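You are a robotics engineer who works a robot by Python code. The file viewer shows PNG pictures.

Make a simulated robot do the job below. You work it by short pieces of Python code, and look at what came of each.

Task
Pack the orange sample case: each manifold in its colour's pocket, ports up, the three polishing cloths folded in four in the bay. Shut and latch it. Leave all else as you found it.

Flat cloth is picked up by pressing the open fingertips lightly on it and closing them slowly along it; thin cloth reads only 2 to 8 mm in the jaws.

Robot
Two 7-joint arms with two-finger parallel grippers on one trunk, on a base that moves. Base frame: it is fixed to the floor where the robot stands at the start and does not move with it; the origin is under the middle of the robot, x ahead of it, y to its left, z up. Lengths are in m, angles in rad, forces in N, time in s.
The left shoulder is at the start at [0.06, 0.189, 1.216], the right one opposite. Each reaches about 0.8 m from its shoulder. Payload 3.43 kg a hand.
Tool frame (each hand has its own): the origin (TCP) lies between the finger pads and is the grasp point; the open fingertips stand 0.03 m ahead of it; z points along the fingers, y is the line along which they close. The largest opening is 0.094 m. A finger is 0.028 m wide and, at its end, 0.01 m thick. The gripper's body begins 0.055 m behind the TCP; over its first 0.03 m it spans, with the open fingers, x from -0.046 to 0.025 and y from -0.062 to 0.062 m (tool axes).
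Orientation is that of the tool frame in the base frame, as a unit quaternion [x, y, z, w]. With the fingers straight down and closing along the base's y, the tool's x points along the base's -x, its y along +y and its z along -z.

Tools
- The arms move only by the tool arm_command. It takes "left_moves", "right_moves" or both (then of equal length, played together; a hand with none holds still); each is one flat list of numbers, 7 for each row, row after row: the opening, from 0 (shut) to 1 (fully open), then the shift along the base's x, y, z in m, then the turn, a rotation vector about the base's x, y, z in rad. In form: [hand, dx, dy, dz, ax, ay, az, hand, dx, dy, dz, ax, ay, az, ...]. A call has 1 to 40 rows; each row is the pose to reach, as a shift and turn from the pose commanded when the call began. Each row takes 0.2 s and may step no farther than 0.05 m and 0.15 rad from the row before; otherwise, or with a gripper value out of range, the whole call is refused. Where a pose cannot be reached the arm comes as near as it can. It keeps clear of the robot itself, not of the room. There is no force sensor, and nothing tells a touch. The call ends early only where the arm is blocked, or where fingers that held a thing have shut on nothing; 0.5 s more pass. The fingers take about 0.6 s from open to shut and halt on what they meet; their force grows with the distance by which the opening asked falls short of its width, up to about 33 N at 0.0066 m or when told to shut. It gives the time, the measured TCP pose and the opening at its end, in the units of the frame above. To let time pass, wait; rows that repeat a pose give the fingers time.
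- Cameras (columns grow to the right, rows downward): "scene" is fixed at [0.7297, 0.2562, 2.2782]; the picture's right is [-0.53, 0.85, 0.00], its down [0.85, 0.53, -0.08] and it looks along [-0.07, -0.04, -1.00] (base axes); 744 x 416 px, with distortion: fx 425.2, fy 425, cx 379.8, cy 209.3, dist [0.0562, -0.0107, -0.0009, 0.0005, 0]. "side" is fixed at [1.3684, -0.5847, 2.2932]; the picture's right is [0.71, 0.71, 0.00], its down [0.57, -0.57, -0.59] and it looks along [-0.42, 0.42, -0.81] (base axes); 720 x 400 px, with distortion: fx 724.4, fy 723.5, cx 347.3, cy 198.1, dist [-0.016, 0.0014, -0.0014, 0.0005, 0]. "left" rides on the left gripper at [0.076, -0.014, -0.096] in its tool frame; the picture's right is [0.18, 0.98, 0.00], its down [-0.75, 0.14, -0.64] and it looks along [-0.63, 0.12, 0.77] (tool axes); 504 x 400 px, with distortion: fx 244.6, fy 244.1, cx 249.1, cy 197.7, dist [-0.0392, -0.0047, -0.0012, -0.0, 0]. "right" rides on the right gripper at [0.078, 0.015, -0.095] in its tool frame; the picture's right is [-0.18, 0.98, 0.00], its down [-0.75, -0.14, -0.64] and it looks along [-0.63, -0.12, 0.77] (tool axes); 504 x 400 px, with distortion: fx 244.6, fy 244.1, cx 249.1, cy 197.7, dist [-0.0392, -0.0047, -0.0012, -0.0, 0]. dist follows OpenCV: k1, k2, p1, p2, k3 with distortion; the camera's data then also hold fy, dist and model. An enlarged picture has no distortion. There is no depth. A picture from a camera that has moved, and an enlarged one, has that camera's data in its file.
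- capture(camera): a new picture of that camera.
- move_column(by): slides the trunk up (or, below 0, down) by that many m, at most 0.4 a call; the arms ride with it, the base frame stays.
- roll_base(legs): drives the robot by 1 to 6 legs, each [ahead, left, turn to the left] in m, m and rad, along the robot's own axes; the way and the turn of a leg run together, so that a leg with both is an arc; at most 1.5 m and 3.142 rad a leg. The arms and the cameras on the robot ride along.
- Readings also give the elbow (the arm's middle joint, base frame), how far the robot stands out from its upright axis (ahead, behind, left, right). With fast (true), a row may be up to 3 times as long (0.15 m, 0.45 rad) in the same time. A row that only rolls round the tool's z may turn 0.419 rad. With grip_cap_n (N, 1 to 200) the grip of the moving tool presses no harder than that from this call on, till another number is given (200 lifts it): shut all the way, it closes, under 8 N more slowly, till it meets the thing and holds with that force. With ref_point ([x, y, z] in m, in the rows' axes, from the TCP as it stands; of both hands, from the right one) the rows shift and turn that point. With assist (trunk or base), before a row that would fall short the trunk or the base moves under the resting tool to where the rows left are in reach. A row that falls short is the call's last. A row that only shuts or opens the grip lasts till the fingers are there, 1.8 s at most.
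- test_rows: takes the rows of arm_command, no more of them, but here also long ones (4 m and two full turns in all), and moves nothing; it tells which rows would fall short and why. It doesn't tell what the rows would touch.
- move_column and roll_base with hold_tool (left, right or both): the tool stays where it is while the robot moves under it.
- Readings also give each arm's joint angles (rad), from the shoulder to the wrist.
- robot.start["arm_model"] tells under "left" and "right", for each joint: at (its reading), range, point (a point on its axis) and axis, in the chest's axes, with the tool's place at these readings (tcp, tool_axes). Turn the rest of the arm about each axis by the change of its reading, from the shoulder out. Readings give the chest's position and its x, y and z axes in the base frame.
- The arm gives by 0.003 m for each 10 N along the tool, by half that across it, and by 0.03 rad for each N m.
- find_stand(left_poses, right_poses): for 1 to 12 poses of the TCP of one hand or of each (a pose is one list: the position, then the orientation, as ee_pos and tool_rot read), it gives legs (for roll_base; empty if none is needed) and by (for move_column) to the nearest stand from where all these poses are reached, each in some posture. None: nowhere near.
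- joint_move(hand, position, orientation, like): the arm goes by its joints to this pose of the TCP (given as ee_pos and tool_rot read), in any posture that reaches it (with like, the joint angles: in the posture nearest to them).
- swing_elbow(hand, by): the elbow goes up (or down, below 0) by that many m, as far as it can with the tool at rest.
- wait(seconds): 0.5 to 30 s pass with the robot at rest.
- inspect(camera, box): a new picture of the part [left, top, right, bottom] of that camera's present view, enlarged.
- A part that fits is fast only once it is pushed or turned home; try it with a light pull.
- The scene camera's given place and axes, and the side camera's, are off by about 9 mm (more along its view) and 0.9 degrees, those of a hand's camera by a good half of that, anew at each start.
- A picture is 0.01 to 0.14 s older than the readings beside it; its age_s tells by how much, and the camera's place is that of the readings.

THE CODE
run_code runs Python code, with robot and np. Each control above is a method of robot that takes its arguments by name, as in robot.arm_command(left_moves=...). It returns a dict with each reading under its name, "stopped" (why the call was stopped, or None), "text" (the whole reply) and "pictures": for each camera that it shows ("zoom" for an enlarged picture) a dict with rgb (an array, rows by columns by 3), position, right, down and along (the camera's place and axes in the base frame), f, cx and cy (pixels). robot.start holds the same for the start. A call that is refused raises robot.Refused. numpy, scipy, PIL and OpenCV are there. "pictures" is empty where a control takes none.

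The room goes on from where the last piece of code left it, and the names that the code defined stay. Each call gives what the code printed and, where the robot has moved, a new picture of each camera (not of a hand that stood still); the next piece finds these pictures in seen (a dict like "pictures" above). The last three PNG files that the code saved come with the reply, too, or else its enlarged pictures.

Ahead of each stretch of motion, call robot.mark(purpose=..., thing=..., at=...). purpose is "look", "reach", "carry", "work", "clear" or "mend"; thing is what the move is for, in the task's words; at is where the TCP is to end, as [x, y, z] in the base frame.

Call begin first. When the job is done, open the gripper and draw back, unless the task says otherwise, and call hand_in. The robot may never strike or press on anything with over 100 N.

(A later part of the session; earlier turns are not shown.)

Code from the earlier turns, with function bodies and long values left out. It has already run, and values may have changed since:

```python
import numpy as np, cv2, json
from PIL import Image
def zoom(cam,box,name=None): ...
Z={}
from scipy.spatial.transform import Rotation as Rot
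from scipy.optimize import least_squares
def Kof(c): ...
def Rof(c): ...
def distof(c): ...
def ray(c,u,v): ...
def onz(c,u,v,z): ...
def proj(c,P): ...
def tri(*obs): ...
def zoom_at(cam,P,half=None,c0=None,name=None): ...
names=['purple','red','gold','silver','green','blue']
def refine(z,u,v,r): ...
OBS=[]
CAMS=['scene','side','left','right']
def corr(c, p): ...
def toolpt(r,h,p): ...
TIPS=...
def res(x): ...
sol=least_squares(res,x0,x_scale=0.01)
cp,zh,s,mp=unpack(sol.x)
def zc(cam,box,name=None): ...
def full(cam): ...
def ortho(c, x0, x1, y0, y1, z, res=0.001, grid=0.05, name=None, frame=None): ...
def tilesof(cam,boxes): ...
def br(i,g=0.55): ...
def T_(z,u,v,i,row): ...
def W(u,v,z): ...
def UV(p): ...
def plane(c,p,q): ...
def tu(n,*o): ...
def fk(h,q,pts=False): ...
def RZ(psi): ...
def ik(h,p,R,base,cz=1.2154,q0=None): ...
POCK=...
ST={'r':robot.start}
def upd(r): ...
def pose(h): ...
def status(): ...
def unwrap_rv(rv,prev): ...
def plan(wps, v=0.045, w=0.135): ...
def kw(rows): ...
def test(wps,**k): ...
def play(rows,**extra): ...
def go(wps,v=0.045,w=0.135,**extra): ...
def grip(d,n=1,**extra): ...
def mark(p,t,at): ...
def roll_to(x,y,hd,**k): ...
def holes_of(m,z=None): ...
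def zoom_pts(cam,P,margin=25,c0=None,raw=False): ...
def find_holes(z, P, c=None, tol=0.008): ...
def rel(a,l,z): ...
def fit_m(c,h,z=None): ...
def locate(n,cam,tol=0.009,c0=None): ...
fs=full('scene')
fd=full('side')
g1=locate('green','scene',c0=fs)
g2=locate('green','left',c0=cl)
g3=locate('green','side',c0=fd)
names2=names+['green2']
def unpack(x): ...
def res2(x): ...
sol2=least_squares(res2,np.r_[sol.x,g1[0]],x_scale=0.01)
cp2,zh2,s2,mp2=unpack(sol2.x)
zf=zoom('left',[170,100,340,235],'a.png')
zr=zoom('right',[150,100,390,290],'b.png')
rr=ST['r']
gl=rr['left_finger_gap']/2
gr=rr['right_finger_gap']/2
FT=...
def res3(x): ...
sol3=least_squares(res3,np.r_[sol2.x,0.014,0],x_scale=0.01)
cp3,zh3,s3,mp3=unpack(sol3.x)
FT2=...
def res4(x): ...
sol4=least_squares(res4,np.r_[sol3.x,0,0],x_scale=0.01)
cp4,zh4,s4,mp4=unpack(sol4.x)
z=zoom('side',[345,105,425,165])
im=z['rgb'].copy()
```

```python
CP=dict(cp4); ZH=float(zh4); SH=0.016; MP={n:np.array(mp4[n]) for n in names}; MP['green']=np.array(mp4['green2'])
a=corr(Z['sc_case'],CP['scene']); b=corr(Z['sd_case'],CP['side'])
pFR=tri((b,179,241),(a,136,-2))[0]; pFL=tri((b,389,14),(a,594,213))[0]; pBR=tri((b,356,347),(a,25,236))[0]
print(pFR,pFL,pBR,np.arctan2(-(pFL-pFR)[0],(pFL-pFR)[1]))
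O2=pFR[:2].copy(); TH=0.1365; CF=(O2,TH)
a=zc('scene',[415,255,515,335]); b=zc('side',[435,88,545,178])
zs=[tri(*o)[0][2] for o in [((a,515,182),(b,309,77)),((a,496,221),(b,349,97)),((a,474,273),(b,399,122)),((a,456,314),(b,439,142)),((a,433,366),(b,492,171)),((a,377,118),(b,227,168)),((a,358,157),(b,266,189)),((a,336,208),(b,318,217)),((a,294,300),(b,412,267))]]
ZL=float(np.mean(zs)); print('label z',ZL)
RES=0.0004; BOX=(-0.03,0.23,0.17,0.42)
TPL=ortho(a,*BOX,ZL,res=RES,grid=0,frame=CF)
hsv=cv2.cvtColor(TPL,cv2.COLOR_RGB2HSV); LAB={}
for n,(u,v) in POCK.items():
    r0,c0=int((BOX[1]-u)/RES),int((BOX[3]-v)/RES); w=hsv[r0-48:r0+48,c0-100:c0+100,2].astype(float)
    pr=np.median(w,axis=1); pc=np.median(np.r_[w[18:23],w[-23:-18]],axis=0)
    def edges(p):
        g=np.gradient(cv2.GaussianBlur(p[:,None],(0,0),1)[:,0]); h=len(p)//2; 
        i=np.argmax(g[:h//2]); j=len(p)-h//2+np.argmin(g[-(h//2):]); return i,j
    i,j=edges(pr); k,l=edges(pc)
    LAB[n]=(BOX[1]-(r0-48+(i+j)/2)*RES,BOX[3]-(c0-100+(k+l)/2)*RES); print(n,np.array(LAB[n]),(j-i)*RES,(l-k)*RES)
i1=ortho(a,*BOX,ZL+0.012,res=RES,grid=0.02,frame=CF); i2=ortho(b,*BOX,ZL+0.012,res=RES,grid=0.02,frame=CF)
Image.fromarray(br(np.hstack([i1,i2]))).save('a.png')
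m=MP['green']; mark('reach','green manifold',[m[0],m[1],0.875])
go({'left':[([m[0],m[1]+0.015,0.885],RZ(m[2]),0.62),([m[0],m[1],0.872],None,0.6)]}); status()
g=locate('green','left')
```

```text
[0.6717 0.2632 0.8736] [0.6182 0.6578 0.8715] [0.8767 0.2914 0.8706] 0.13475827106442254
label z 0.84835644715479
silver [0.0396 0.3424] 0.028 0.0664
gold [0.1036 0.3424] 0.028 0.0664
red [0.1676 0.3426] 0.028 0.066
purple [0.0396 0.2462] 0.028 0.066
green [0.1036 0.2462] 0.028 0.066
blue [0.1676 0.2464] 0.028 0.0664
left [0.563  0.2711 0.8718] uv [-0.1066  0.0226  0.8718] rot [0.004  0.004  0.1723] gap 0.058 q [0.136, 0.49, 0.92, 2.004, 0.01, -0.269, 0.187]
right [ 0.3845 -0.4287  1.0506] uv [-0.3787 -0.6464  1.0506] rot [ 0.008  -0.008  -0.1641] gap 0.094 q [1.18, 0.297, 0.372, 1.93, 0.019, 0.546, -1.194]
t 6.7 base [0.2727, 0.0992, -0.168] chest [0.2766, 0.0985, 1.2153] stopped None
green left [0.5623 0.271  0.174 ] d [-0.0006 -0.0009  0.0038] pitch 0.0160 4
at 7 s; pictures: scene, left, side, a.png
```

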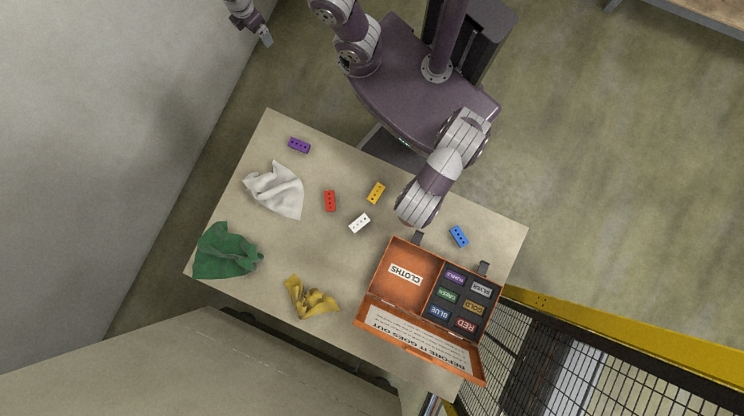

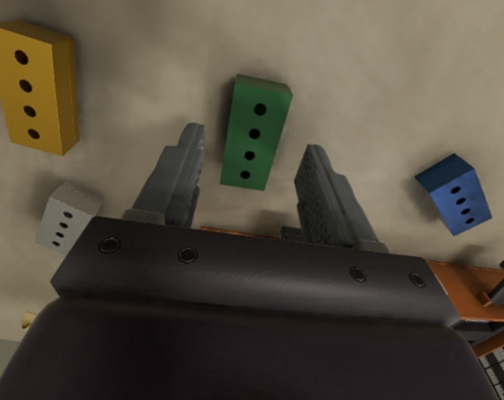

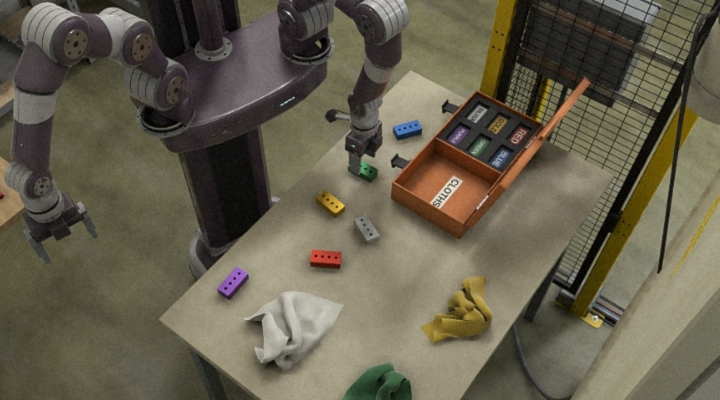

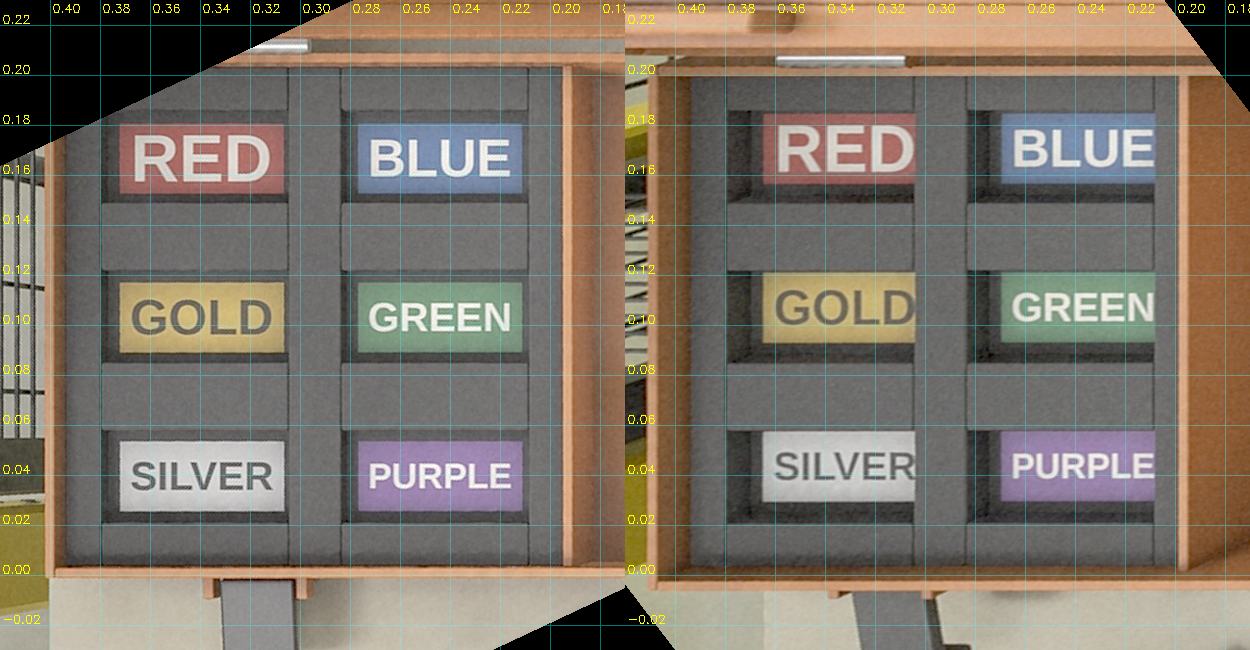

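```python
ZT=0.803; ZG=0.846; PSI=TH+np.pi/2; POCK={n:(round(u,4),0.3424 if v>0.3 else 0.2462) for n,(u,v) in LAB.items()}
def pick(n,m):
    mark('reach',n+' manifold',[m[0],m[1],ZG])
    go({'left':[([m[0],m[1],ZG],RZ(m[2]),0.52,2)]})
    r=grip({'left':0.0}); print('gap',r['left_finger_gap'])
    return 0.029<r['left_finger_gap']<0.037
def carry_wp(n,m):
    p,R=pose('left'); T=W(*POCK[n],0.914); d=T[:2]-p[:2]; e=d/np.linalg.norm(d); ps=m[2]
    return {'left':[([*(p[:2]+0.005*e),0.895],RZ(ps+0.02*(PSI-ps)),0),([*(p[:2]+0.25*d),0.95],RZ(ps+0.3*(PSI-ps)),0),([*(T[:2]-0.02*e),0.945],RZ(ps+0.97*(PSI-ps)),0),(T,RZ(PSI),0,2)]}
def inhand(show=None):
    # pose of the held manifold's top in the tool frame, from its holes
    r=ST['r']; p,R=pose('left')
    P=np.array([p+R.apply([-(k-1.5)*SH,0,ZG-ZH]) for k in range(4)])
    z=zoom_pts('left',P,margin=35); h=find_holes(z,P,tol=0.008)
    if show: Image.fromarray(z['rgb']).save(show)
    ks=list(h.keys())
    def f(x):
        Q=np.array([p+R.apply([x[0]-(k-1.5)*SH*np.cos(x[3]),x[1]-(k-1.5)*SH*np.sin(x[3]),x[2]]) for k in ks])
        return (proj(z,Q)-np.array([h[k] for k in ks])).ravel()
    s=least_squares(f,[0,0,ZG-ZH,0],x_scale=0.001); print('in hand',s.x,'n',len(ks),'rms %.2f'%np.std(s.fun)); return s.x
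if pick('green',g[0]):
    ih=inhand()
    wp=carry_wp('green',g[0]); t=test(wp)
    if 'every row is in reach' in t['text']:
        mark('carry','green manifold',W(*POCK['green'],0.914)); go(wp); status(); ih=inhand()
        cl=full('left'); zl=zc('left',[60,10,440,310])
        i1=ortho([cl,zl],*BOX,ZL,res=RES,grid=0.02,frame=CF); Image.fromarray(br(i1)).save('a.png')
```

```text
gap 0.0334
in hand [ 0.0001 -0.0003  0.0194 -0.0052] n 4 rms 0.06
rows 17
every row is in reach
left [0.7401 0.5215 0.9143] uv [0.1029 0.2466 0.9143] rot [0.0045 0.0023 1.7109] gap 0.0334 q [0.74, 0.874, 0.365, 1.382, -0.005, 0.52, 1.138]
right [ 0.3851 -0.4277  1.0514] uv [-0.3779 -0.6455  1.0514] rot [ 0.008  -0.008  -0.1641] gap 0.094 q [1.18, 0.272, 0.424, 1.897, 0.019, 0.552, -1.194]
t 13.0 base [0.2727, 0.0992, -0.168] chest [0.2768, 0.0995, 1.217] stopped None
in hand [-0.0011 -0.001   0.0199 -0.0037] n 4 rms 0.17
at 13 s; pictures: scene, left, side, a.png
```

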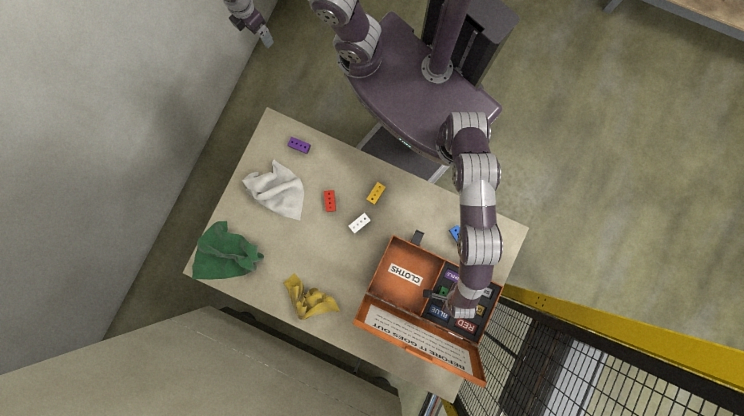

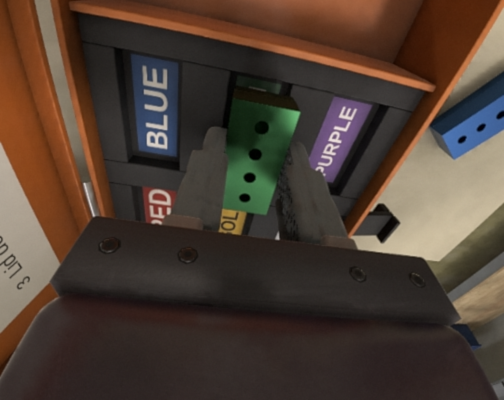

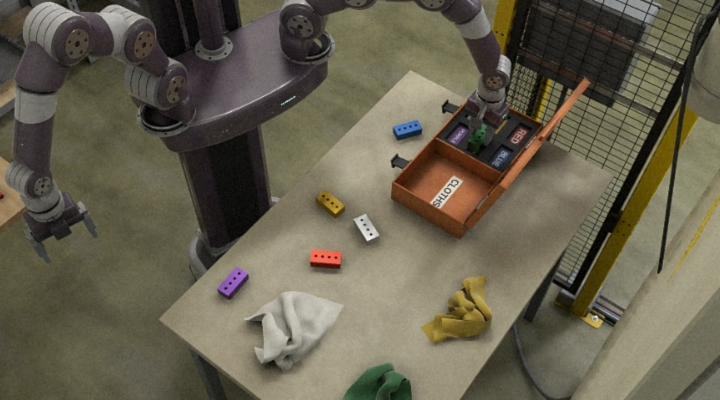

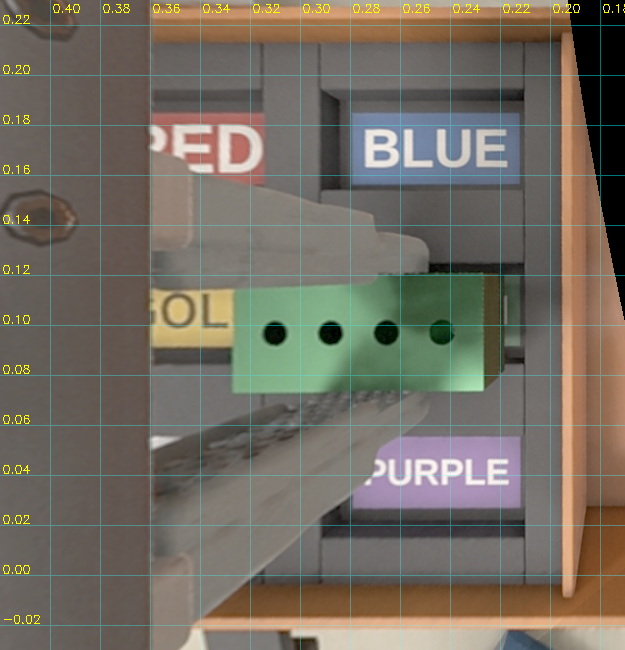

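```python
PLACED={}
def cam_shift(c,x):
    d=dict(c); Rz=Rot.from_rotvec([0,0,x[3]]); d['position']=np.array(c['position'])+x[:3]
    for k in ('right','down','along'): d[k]=Rz.apply(c[k])
    return d
def align(n,save=None):
    z=zc('left',[40,10,440,327]); G=lambda i: cv2.cvtColor(i,cv2.COLOR_RGB2GRAY).astype(np.float32)
    x=np.zeros(4); holes=[]
    for q,m in PLACED.items():
        P=holes_of(m,ZL+0.0237); h=find_holes(z,P,tol=0.006)
        if len(h)>=3: holes+=[(P[k],uv,q) for k,uv in h.items()]
    for it in range(3):
        c=cam_shift(z,x); I=G(ortho(c,*BOX,ZL,res=RES,grid=0,frame=CF)); Tg=G(TPL); obs=list(holes)
        for q,(u,v) in LAB.items():
            if q in PLACED: continue
            for dv in (-0.022,-0.008,0.008,0.022):
                r0,c0=int((BOX[1]-u)/RES),int((BOX[3]-v-dv)/RES); t=Tg[r0-26:r0+27,c0-20:c0+21]; s=15 if it==0 else 5
                cc=cv2.matchTemplate(I[r0-26-s:r0+27+s,c0-20-s:c0+21+s],t,cv2.TM_CCOEFF_NORMED); _,mx,_,(j,i)=cv2.minMaxLoc(cc)
                if mx<0.85 or min(i,j)<1 or max(i,j)>2*s-1: continue
                di=0.5*(cc[i-1,j]-cc[i+1,j])/(cc[i-1,j]-2*cc[i,j]+cc[i+1,j]); dj=0.5*(cc[i,j-1]-cc[i,j+1])/(cc[i,j-1]-2*cc[i,j]+cc[i,j+1])
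                Pm=W(BOX[1]-r0*RES,BOX[3]-c0*RES,ZL); Ps=W(BOX[1]-(r0+i+di-s)*RES,BOX[3]-(c0+j+dj-s)*RES,ZL)
                obs.append((Pm,proj(c,Ps)[0],q))
        f=lambda x: np.r_[np.concatenate([proj(cam_shift(z,x),P)[0]-uv for P,uv,_ in obs]),x[:3]/0.006,x[3]/0.01]
        s=least_squares(f,x,x_scale=0.001,loss='soft_l1'); x=s.x
    c=cam_shift(z,x); p,R=pose('left')
    P=np.array([p+x[:3]+R.apply([-(k-1.5)*SH,0,ZG-ZH]) for k in range(4)]); h=find_holes(z,P,c,tol=0.006)
    zt=p[2]+x[2]-0.0194; m,pitch=fit_m(c,h,zt); T=W(*POCK[n],0)
    print('refs',sorted(set(q for *_,q in obs)),len(obs),'cam off',x,'rms %.2f'%np.std(s.fun[:-4]),'pitch %.5f'%pitch,'holes',len(h))
    d=np.array([*(T[:2]-m[:2]),(ZL+0.0237)-zt,PSI-m[2]]); print('to go',d)
    if save:
        im=ortho(c,*BOX,ZL+0.012,res=RES,grid=0,frame=CF).copy(); im=br(im)
        for q,(u,v) in POCK.items(): cv2.rectangle(im,(int((BOX[3]-v-0.0375)/RES),int((BOX[1]-u-0.0185)/RES)),(int((BOX[3]-v+0.0375)/RES),int((BOX[1]-u+0.0185)/RES)),(0,255,255),1)
        Image.fromarray(im).save(save)
    return d
upd(robot.capture(camera='left')); status()
d=align('green','a.png'); d=align('green')
```

```text
left [0.7401 0.5215 0.9143] uv [0.1029 0.2466 0.9143] rot [0.0045 0.0023 1.7109] gap 0.0334 q [0.74, 0.874, 0.365, 1.382, -0.005, 0.52, 1.138]
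right [ 0.3851 -0.4277  1.0514] uv [-0.3779 -0.6455  1.0514] rot [ 0.008  -0.008  -0.1641] gap 0.094 q [1.18, 0.272, 0.424, 1.897, 0.019, 0.552, -1.194]
t 13.0 base [0.2727, 0.0992, -0.168] chest [0.2768, 0.0995, 1.217] stopped None
refs ['blue', 'purple', 'red'] 9 cam off [-0.0027  0.0011 -0.0017 -0.0012] rms 0.06 pitch 0.01593 holes 4
to go [ 0.0023 -0.0023 -0.0212 -0.0053]
refs ['blue', 'purple', 'red'] 9 cam off [-0.0027  0.0011 -0.0017 -0.0012] rms 0.06 pitch 0.01592 holes 4
to go [ 0.0024 -0.0023 -0.0212 -0.0053]
at 13 s; pictures: a.png
```

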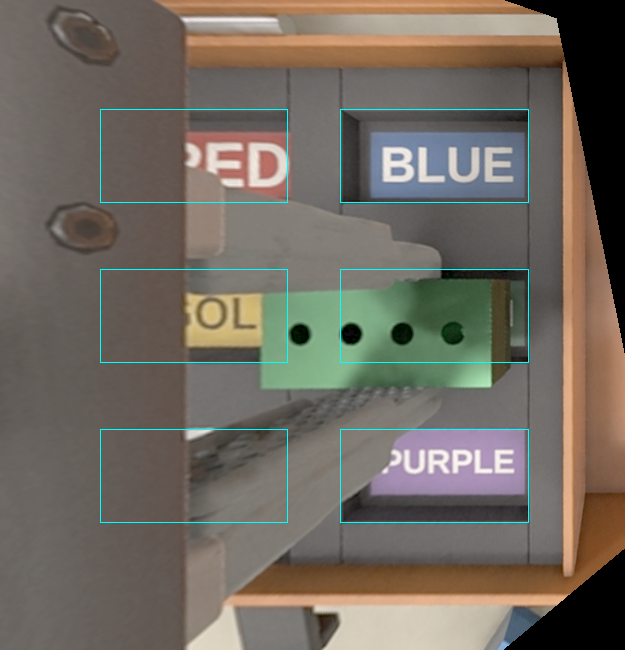

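```python
def insert(n,d):
    p,R=pose('left'); dz=d[2]+0.0008
    mark('carry',n+' manifold',p+[d[0],d[1],dz])
    rows=np.array([[0,d[0],d[1],zz,0,0,d[3]] for zz in (-0.002,-0.005,-0.009,-0.015,dz)])
    r=play({'left':rows}); p2,_=pose('left'); print('moved',p2-p,'wanted',d[:2],dz,'gap',r['left_finger_gap'])
insert('green',d); d2=align('green','a.png')
```

```text
moved [ 0.0029 -0.0022 -0.0199] wanted [ 0.0024 -0.0023] -0.020370325770440758 gap 0.0334
refs ['blue', 'purple'] 7 cam off [-0.0029  0.0009 -0.0016 -0.0013] rms 0.05 pitch 0.01590 holes 4
to go [-0.0001  0.     -0.0014 -0.0052]
at 14 s; pictures: scene, left, side, a.png
```

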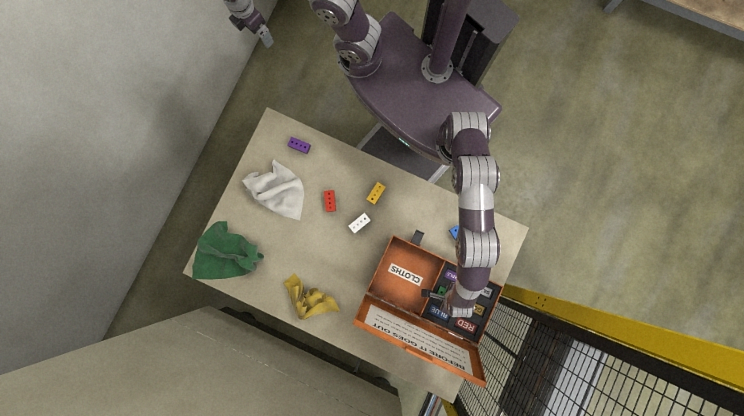

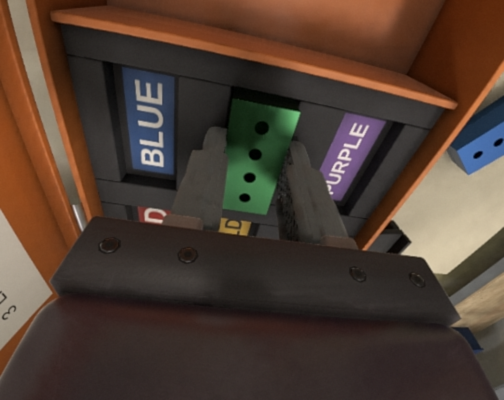

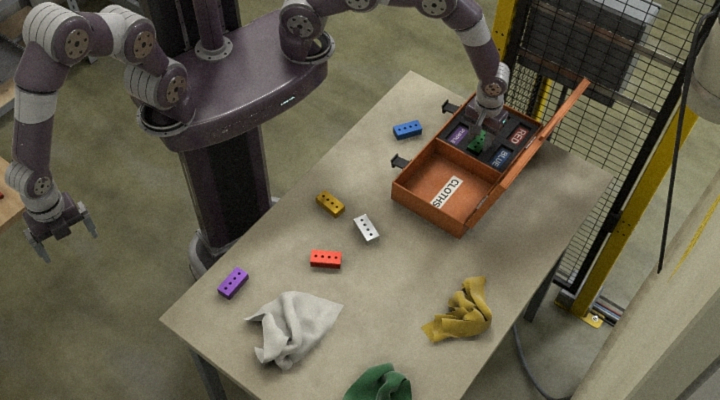

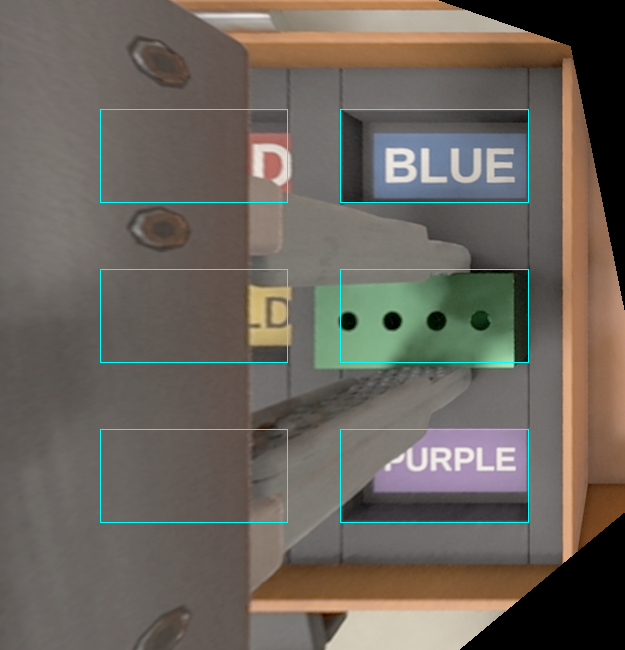

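```python
def release_and_next(n,nx):
    p,R=pose('left'); mark('clear',n+' manifold',p+[0,0,0.03])
    grip({'left':0.44})
    m=MP[nx]; d=m[:2]-p[:2]; e=d/np.linalg.norm(d); L=np.linalg.norm(d)
    wp={'left':[(p+[0,0,0.028],RZ(PSI),0.44),([*(p[:2]+0.035*e),0.945],RZ(PSI+0.12*(m[2]-PSI)),0.46),([*(m[:2]-0.03*e),0.92 if L>0.3 else 0.93],RZ(PSI+0.9*(m[2]-PSI)),0.6),([m[0],m[1],0.872],RZ(m[2]),0.6)]}
    t=robot.test_rows(**kw(plan(wp)))
    if 'every row is in reach' not in t['text']: print(t['text']); return None
    mark('reach',nx+' manifold',[m[0],m[1],0.872]); go(wp)
    check_placed(n)
    return locate(nx,'left')
def check_placed(n):
    m0=np.array([*W(*POCK[n],0)[:2],PSI]); P=holes_of(m0,ZL+0.0237); o={}
    for cam in ('scene','side'):
        z=zoom_pts(cam,P,c0=fs if cam=='scene' else fd); h=find_holes(z,P,tol=0.006); o[cam]=(z,h)
        if len(h)>=3:
            m,s=fit_m(z,h,ZL+0.0237); print('placed',n,cam,'off',m-m0,len(h))
            if cam=='scene' or n not in PLACED: PLACED[n]=m
    ks=[k for k in o['scene'][1] if k in o['side'][1]]
    print('hole z',[round(tri(*[(o[c][0],*o[c][1][k]) for c in o])[0][2],4) for k in ks])
g=release_and_next('green','blue'); status()
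```

```text
placed green scene off [-0.0001  0.0005 -0.0019] 4
placed green side off [-0.0003  0.0007 -0.0023] 4
hole z [np.float64(0.8724), np.float64(0.8724), np.float64(0.8724), np.float64(0.8724)]
blue left [0.5523 0.4566 1.1339] d [ 0.0011 -0.0002  0.0027] pitch 0.0160 4
left [0.5512 0.4576 0.8723] uv [-0.0929  0.209   0.8723] rot [ 0.     -0.0063  1.1361] gap 0.0574 q [0.937, 0.635, 0.689, 1.937, -0.012, -0.126, 0.374]
right [ 0.384  -0.4279  1.0513] uv [-0.3791 -0.6456  1.0513] rot [ 0.008  -0.008  -0.1641] gap 0.094 q [1.18, 0.264, 0.442, 1.887, 0.019, 0.555, -1.194]
t 18.1 base [0.2727, 0.0992, -0.168] chest [0.276, 0.0992, 1.2171] stopped None
at 18 s; pictures: scene, left, side, 105_zoom.png, 106_zoom.png, 108_zoom.png
```

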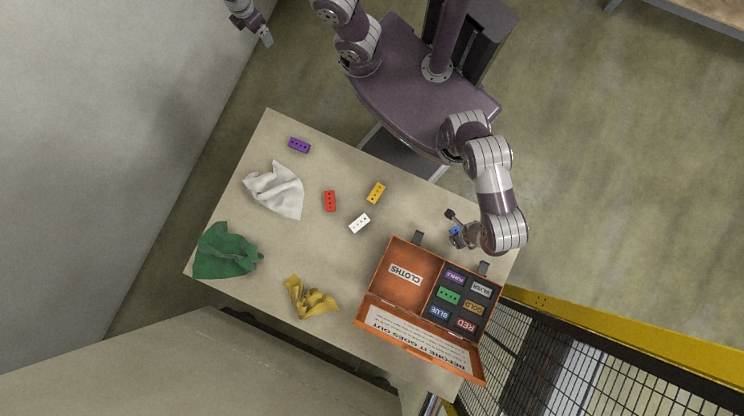

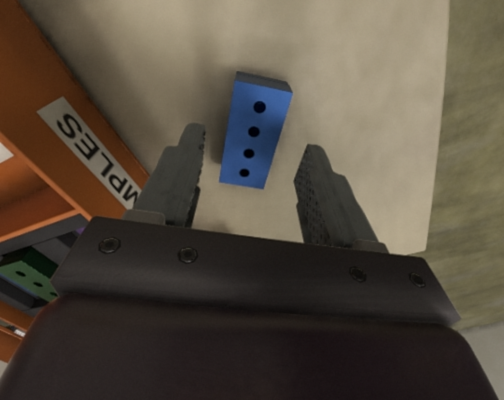

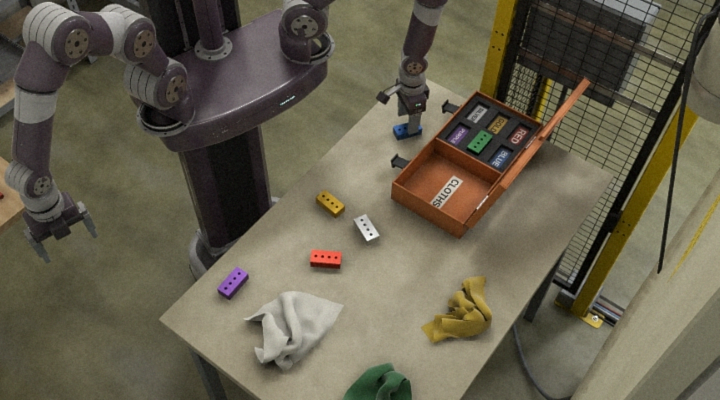

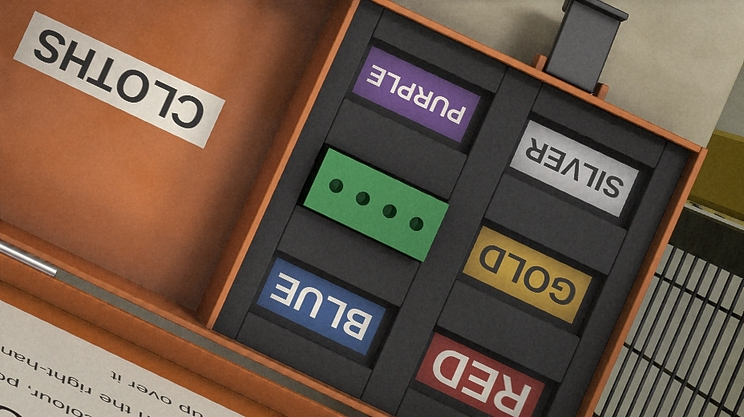

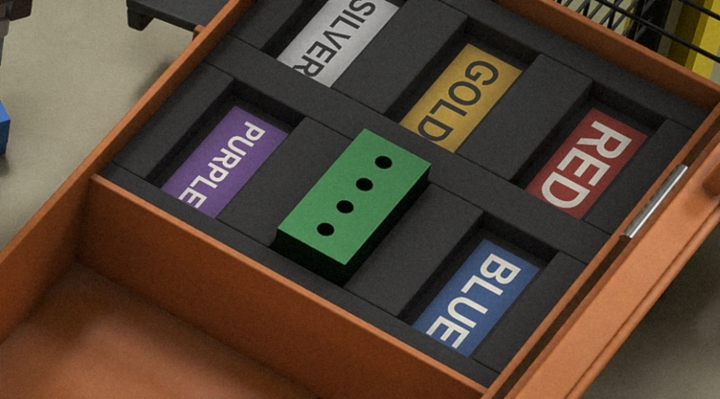

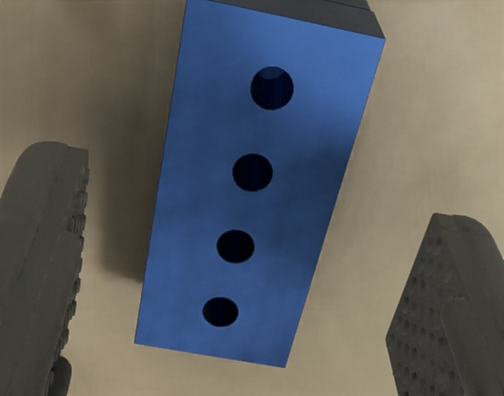

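```python
FF=np.array([0.0028,-0.002,0])
def carry_wp(n,m):
    p,R=pose('left'); T=W(*POCK[n],0.914)+FF; d=T[:2]-p[:2]; e=d/np.linalg.norm(d); ps=m[2]
    return {'left':[([*(p[:2]+0.005*e),0.895],RZ(ps+0.02*(PSI-ps)),0),([*(p[:2]+0.22*d),0.95],RZ(ps+0.27*(PSI-ps)),0),([*(T[:2]-0.02*e),0.945],RZ(ps+0.97*(PSI-ps)),0),(T,RZ(PSI-0.003),0,2)]}
def pick_and_hover(n,g):
    if g is None or not pick(n,g[0]): print('no grip'); return None
    wp=carry_wp(n,g[0]); t=robot.test_rows(**kw(plan(wp)))
    if 'every row is in reach' not in t['text']: print(t['text']); return None
    mark('carry',n+' manifold',W(*POCK[n],0.914)); go(wp)
    return align(n,'a.png')
d=pick_and_hover('blue',g)
```

```text
gap 0.0334
refs ['green', 'purple', 'red'] 9 cam off [-0.0028  0.0016 -0.0017 -0.0005] rms 0.29 pitch 0.01617 holes 4
to go [-0.001  -0.0003 -0.0213  0.0004]
at 23 s; pictures: scene, left, side, a.png
```

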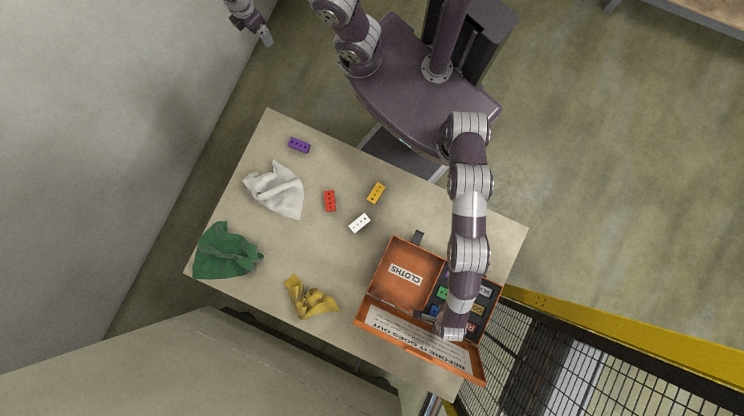

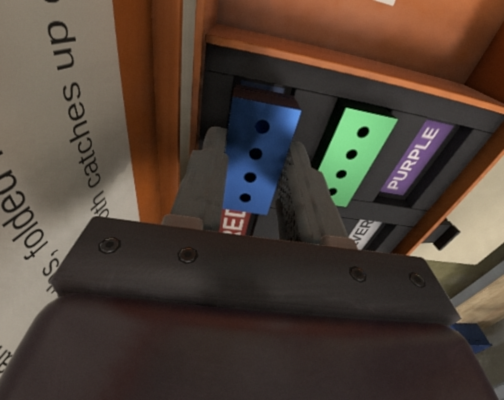

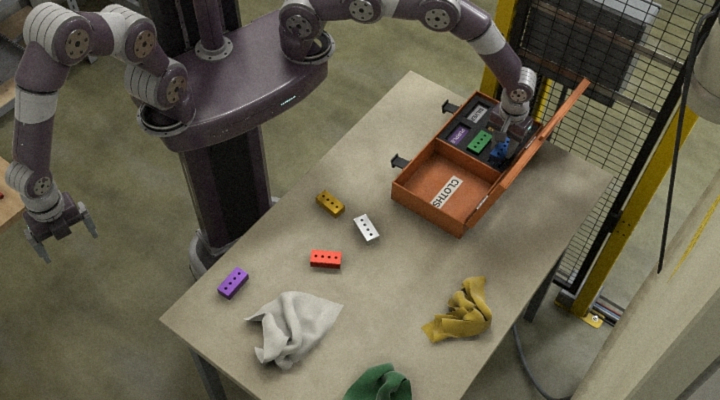

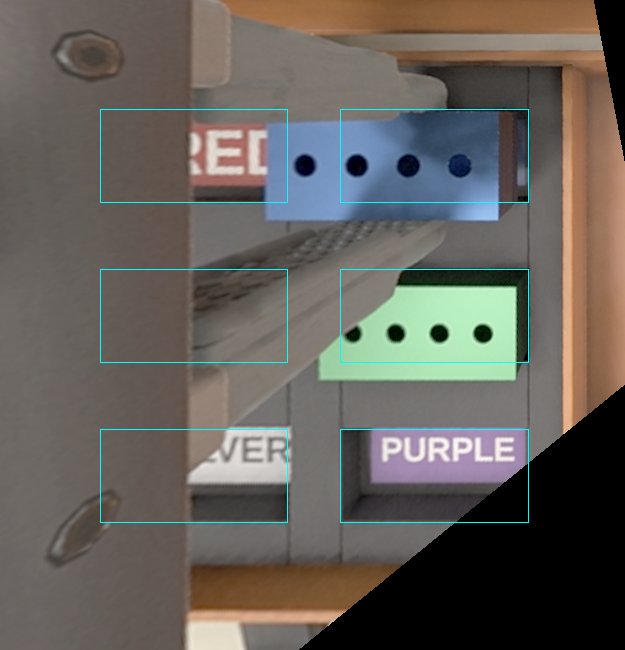

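```python
def seat(n,d,nx):
    insert(n,d); d2=align(n,'a.png')
    if abs(d2[2])<0.003 and np.hypot(*d2[:2])<0.002:
        return release_and_next(n,nx) if nx else True
    print('not seated')
g=seat('blue',d,'gold')
```

```text
moved [-0.0012  0.0001 -0.0207] wanted [-0.001  -0.0003] -0.020498317672330926 gap 0.0334
refs ['green', 'purple', 'red'] 8 cam off [-0.0028  0.0014 -0.0018 -0.0004] rms 0.65 pitch 0.01617 holes 4
to go [ 0.0004 -0.0005 -0.0006  0.0008]
placed blue scene off [-0.0005  0.     -0.0007] 4
placed blue side off [-0.0009  0.0002 -0.0033] 4
hole z [np.float64(0.8727), np.float64(0.8727), np.float64(0.8726), np.float64(0.8724)]
gold left [0.5801 0.1332 0.0132] d [-0.0012 -0.002   0.0068] pitch 0.0158 3
at 29 s; pictures: scene, left, side, a.png
```

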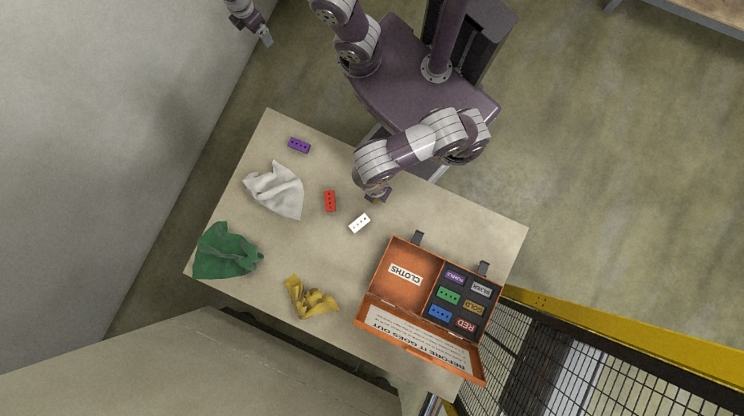

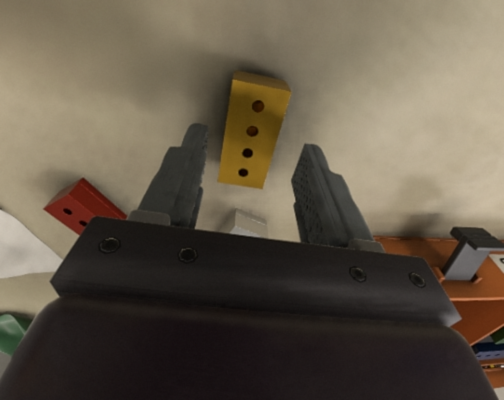

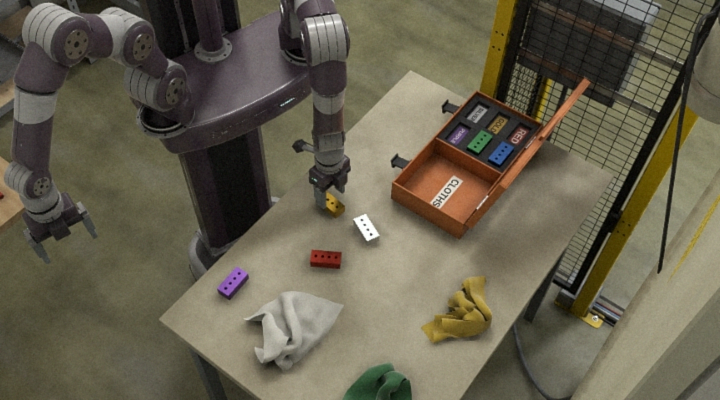

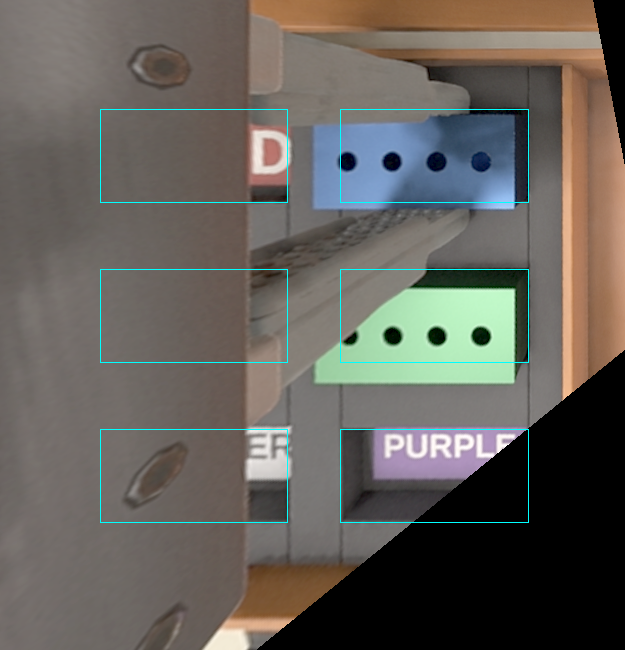

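```python
d=pick_and_hover('gold',g)
```

```text
gap 0.0334
refs ['purple', 'red', 'silver'] 8 cam off [-0.0031  0.001  -0.002  -0.001 ] rms 0.05 pitch 0.01599 holes 4
to go [-0.0004 -0.0001 -0.0202  0.0034]
at 36 s; pictures: scene, left, side, a.png
```

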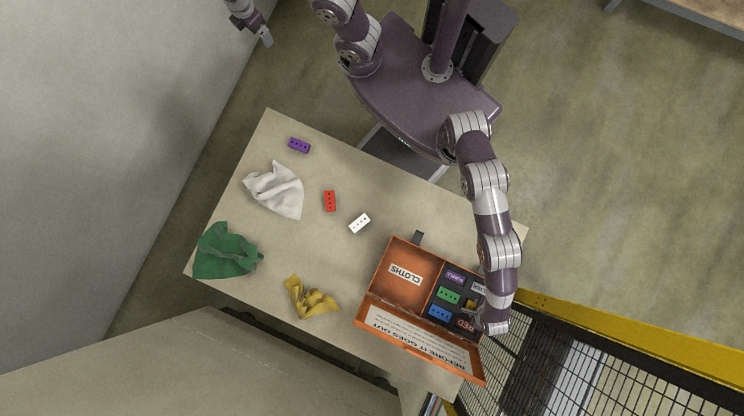

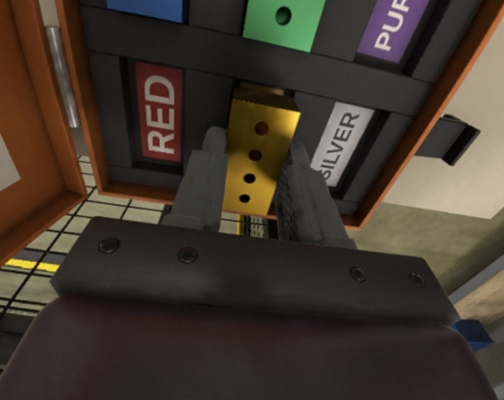

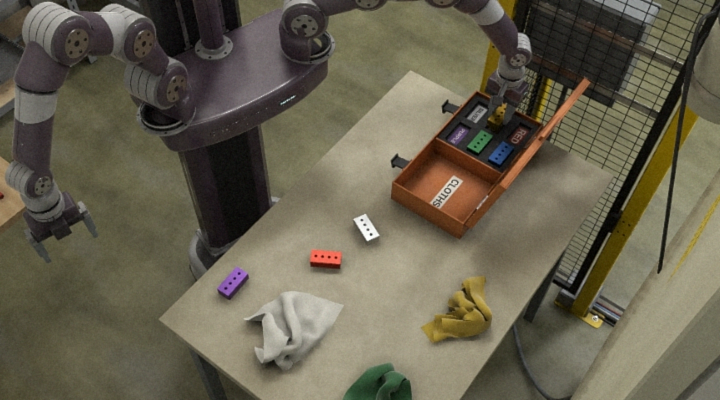

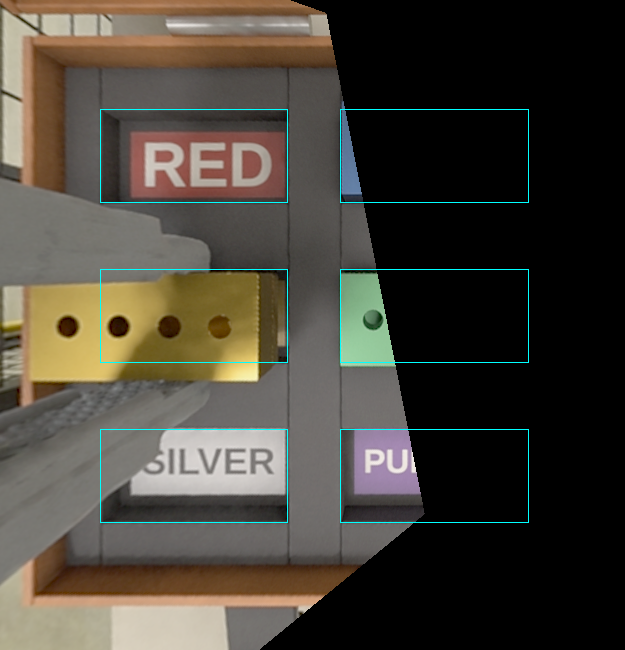

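```python
g=seat('gold',d,'red')
```

```text
moved [-0.0003 -0.0002 -0.0194] wanted [-0.0004 -0.0001] -0.019397687196250592 gap 0.0334
refs ['purple', 'red', 'silver'] 8 cam off [-0.0033  0.0008 -0.002  -0.0012] rms 0.06 pitch 0.01612 holes 4
to go [ 0.0005  0.0006 -0.0008  0.0363]
placed gold scene off [-0.0003  0.0001  0.0002] 4
placed gold side off [-0.0005  0.0002  0.0002] 4
hole z [np.float64(0.8725), np.float64(0.8723), np.float64(0.8724), np.float64(0.8723)]
red left [0.6904 0.0121 0.6893] d [-0.0004 -0.0032  0.0015] pitch 0.0160 4
at 42 s; pictures: scene, left, side, a.png
```

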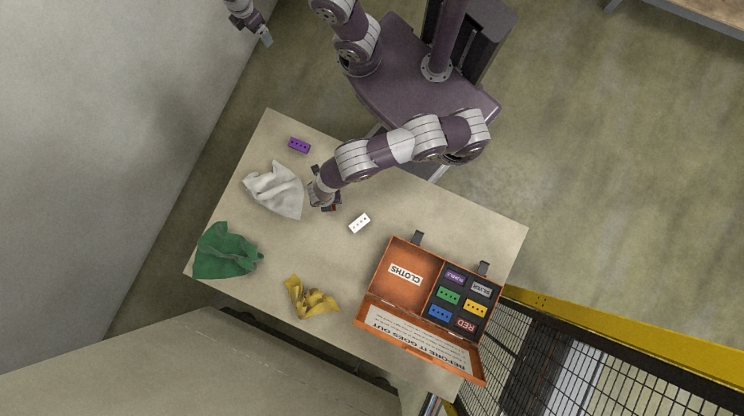

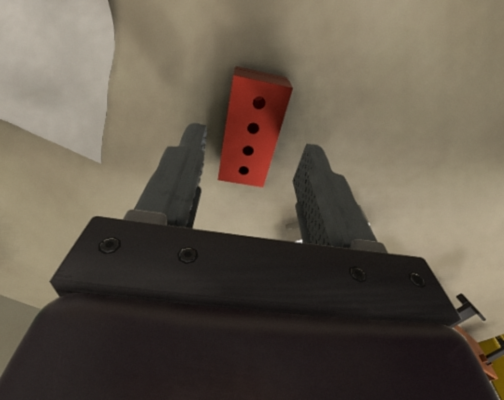

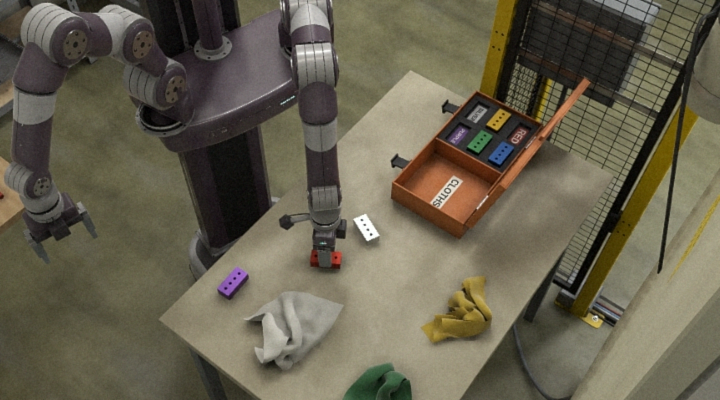

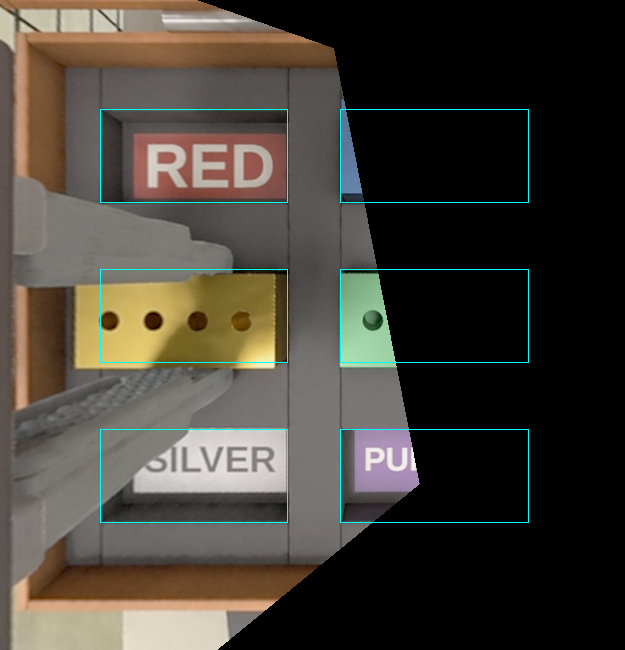

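```python
d=pick_and_hover('red',g)
```

```text
gap 0.0334
refs ['gold'] 4 cam off [-0.0025  0.0009 -0.0011 -0.0018] rms 0.33 pitch 0.01617 holes 4
to go [-0.0012 -0.0008 -0.0216  0.0071]
at 49 s; pictures: scene, left, side, a.png
```

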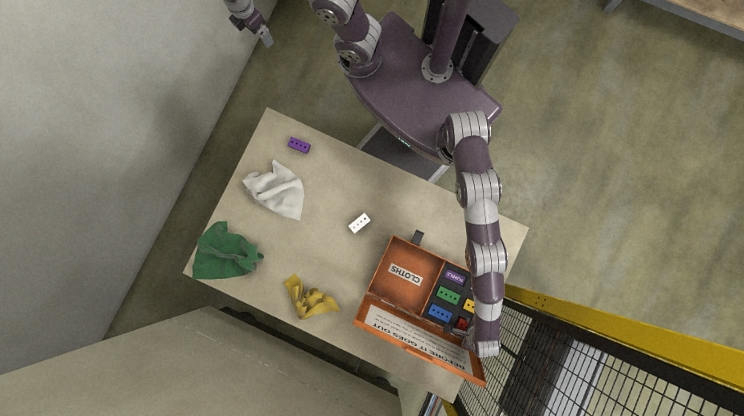

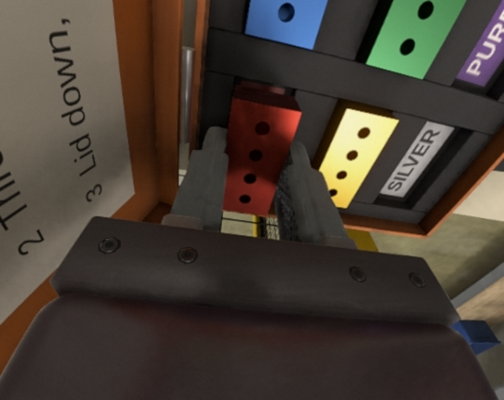

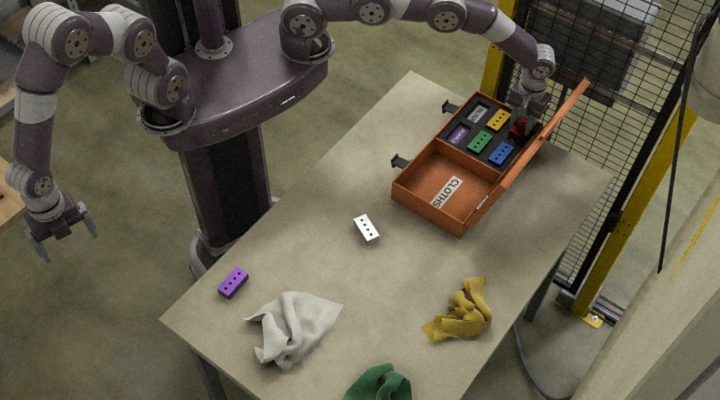

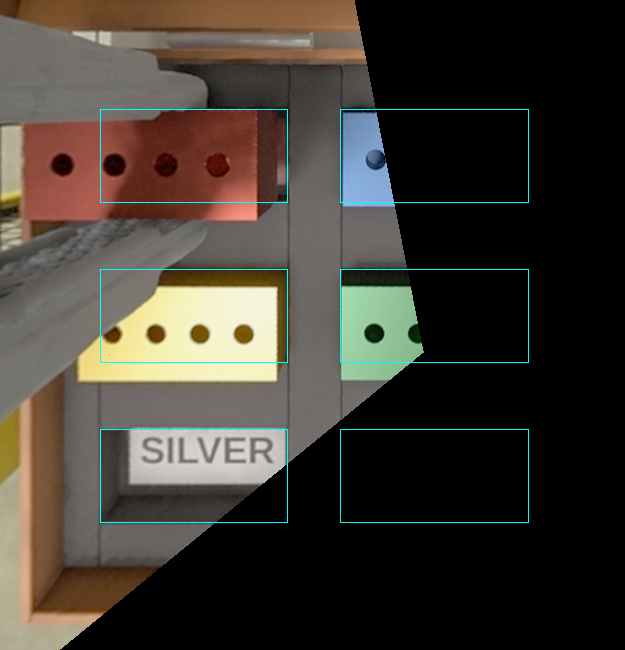

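```python
g=seat('red',np.array([-0.0008,-0.0007,-0.021,0.004]),'silver')
```

```text
moved [-0.0009 -0.0005 -0.0203] wanted [-0.0008 -0.0007] -0.020200000000000003 gap 0.0334
refs ['gold'] 3 cam off [-0.0028  0.0008 -0.0016  0.0005] rms 0.13 pitch 0.01616 holes 4
to go [ 0.0005 -0.0001 -0.0009 -0.0073]
placed red scene off [-0.0009  0.0002  0.0078] 4
placed red side off [-0.0012  0.0003  0.0109] 4
hole z [np.float64(0.8723), np.float64(0.8723), np.float64(0.8724), np.float64(0.8724)]
silver left [ 0.6987  0.1421 -0.2933] d [-0.0012 -0.0018  0.0172] pitch 0.0158 4
at 55 s; pictures: scene, left, side, a.png
```

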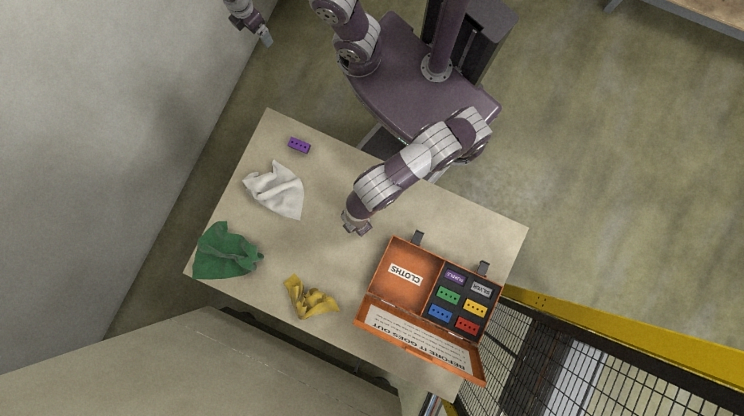

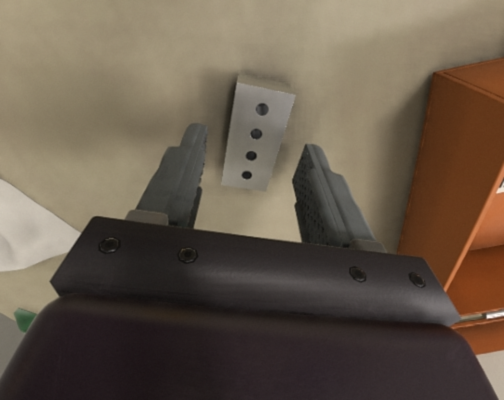

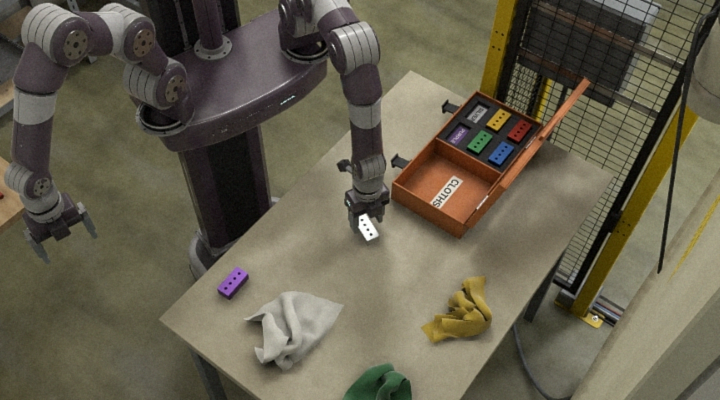

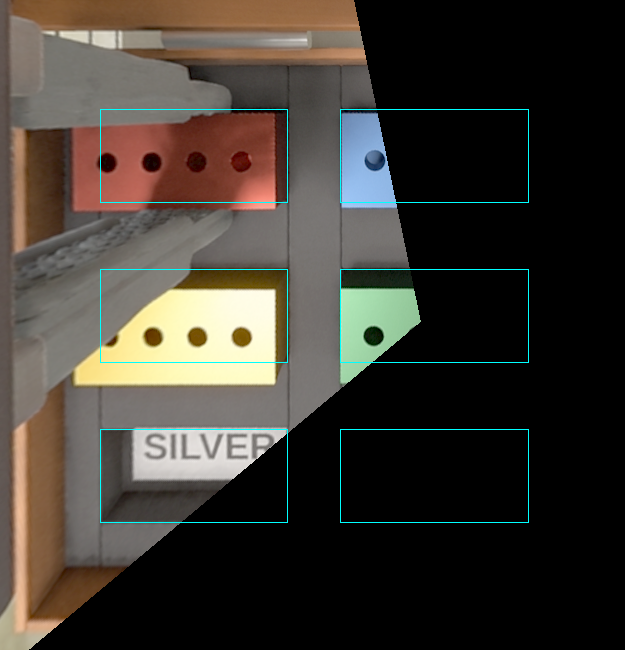

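```python
def carry_wp(n,m):
    p,R=pose('left'); T=W(*POCK[n],0.914)+FF; d=T[:2]-p[:2]; e=d/np.linalg.norm(d); ps=m[2]
    return {'left':[([*(p[:2]+0.005*e),0.895],RZ(ps+0.02*(PSI-ps)),0),([*(p[:2]+0.12*d),0.95],RZ(ps+0.2*(PSI-ps)),0),([*(T[:2]-0.02*e),0.945],RZ(ps+0.97*(PSI-ps)),0),(T,RZ(PSI-0.002),0,2)]}
g[0][2]=-0.305
d=pick_and_hover('silver',g)
```

```text
gap 0.0334
refs ['gold', 'red'] 7 cam off [-0.0036 -0.0002  0.     -0.0018] rms 1.38 pitch 0.01612 holes 4
to go [ 0.0001  0.0017 -0.0228  0.0277]
at 62 s; pictures: scene, left, side, a.png
```

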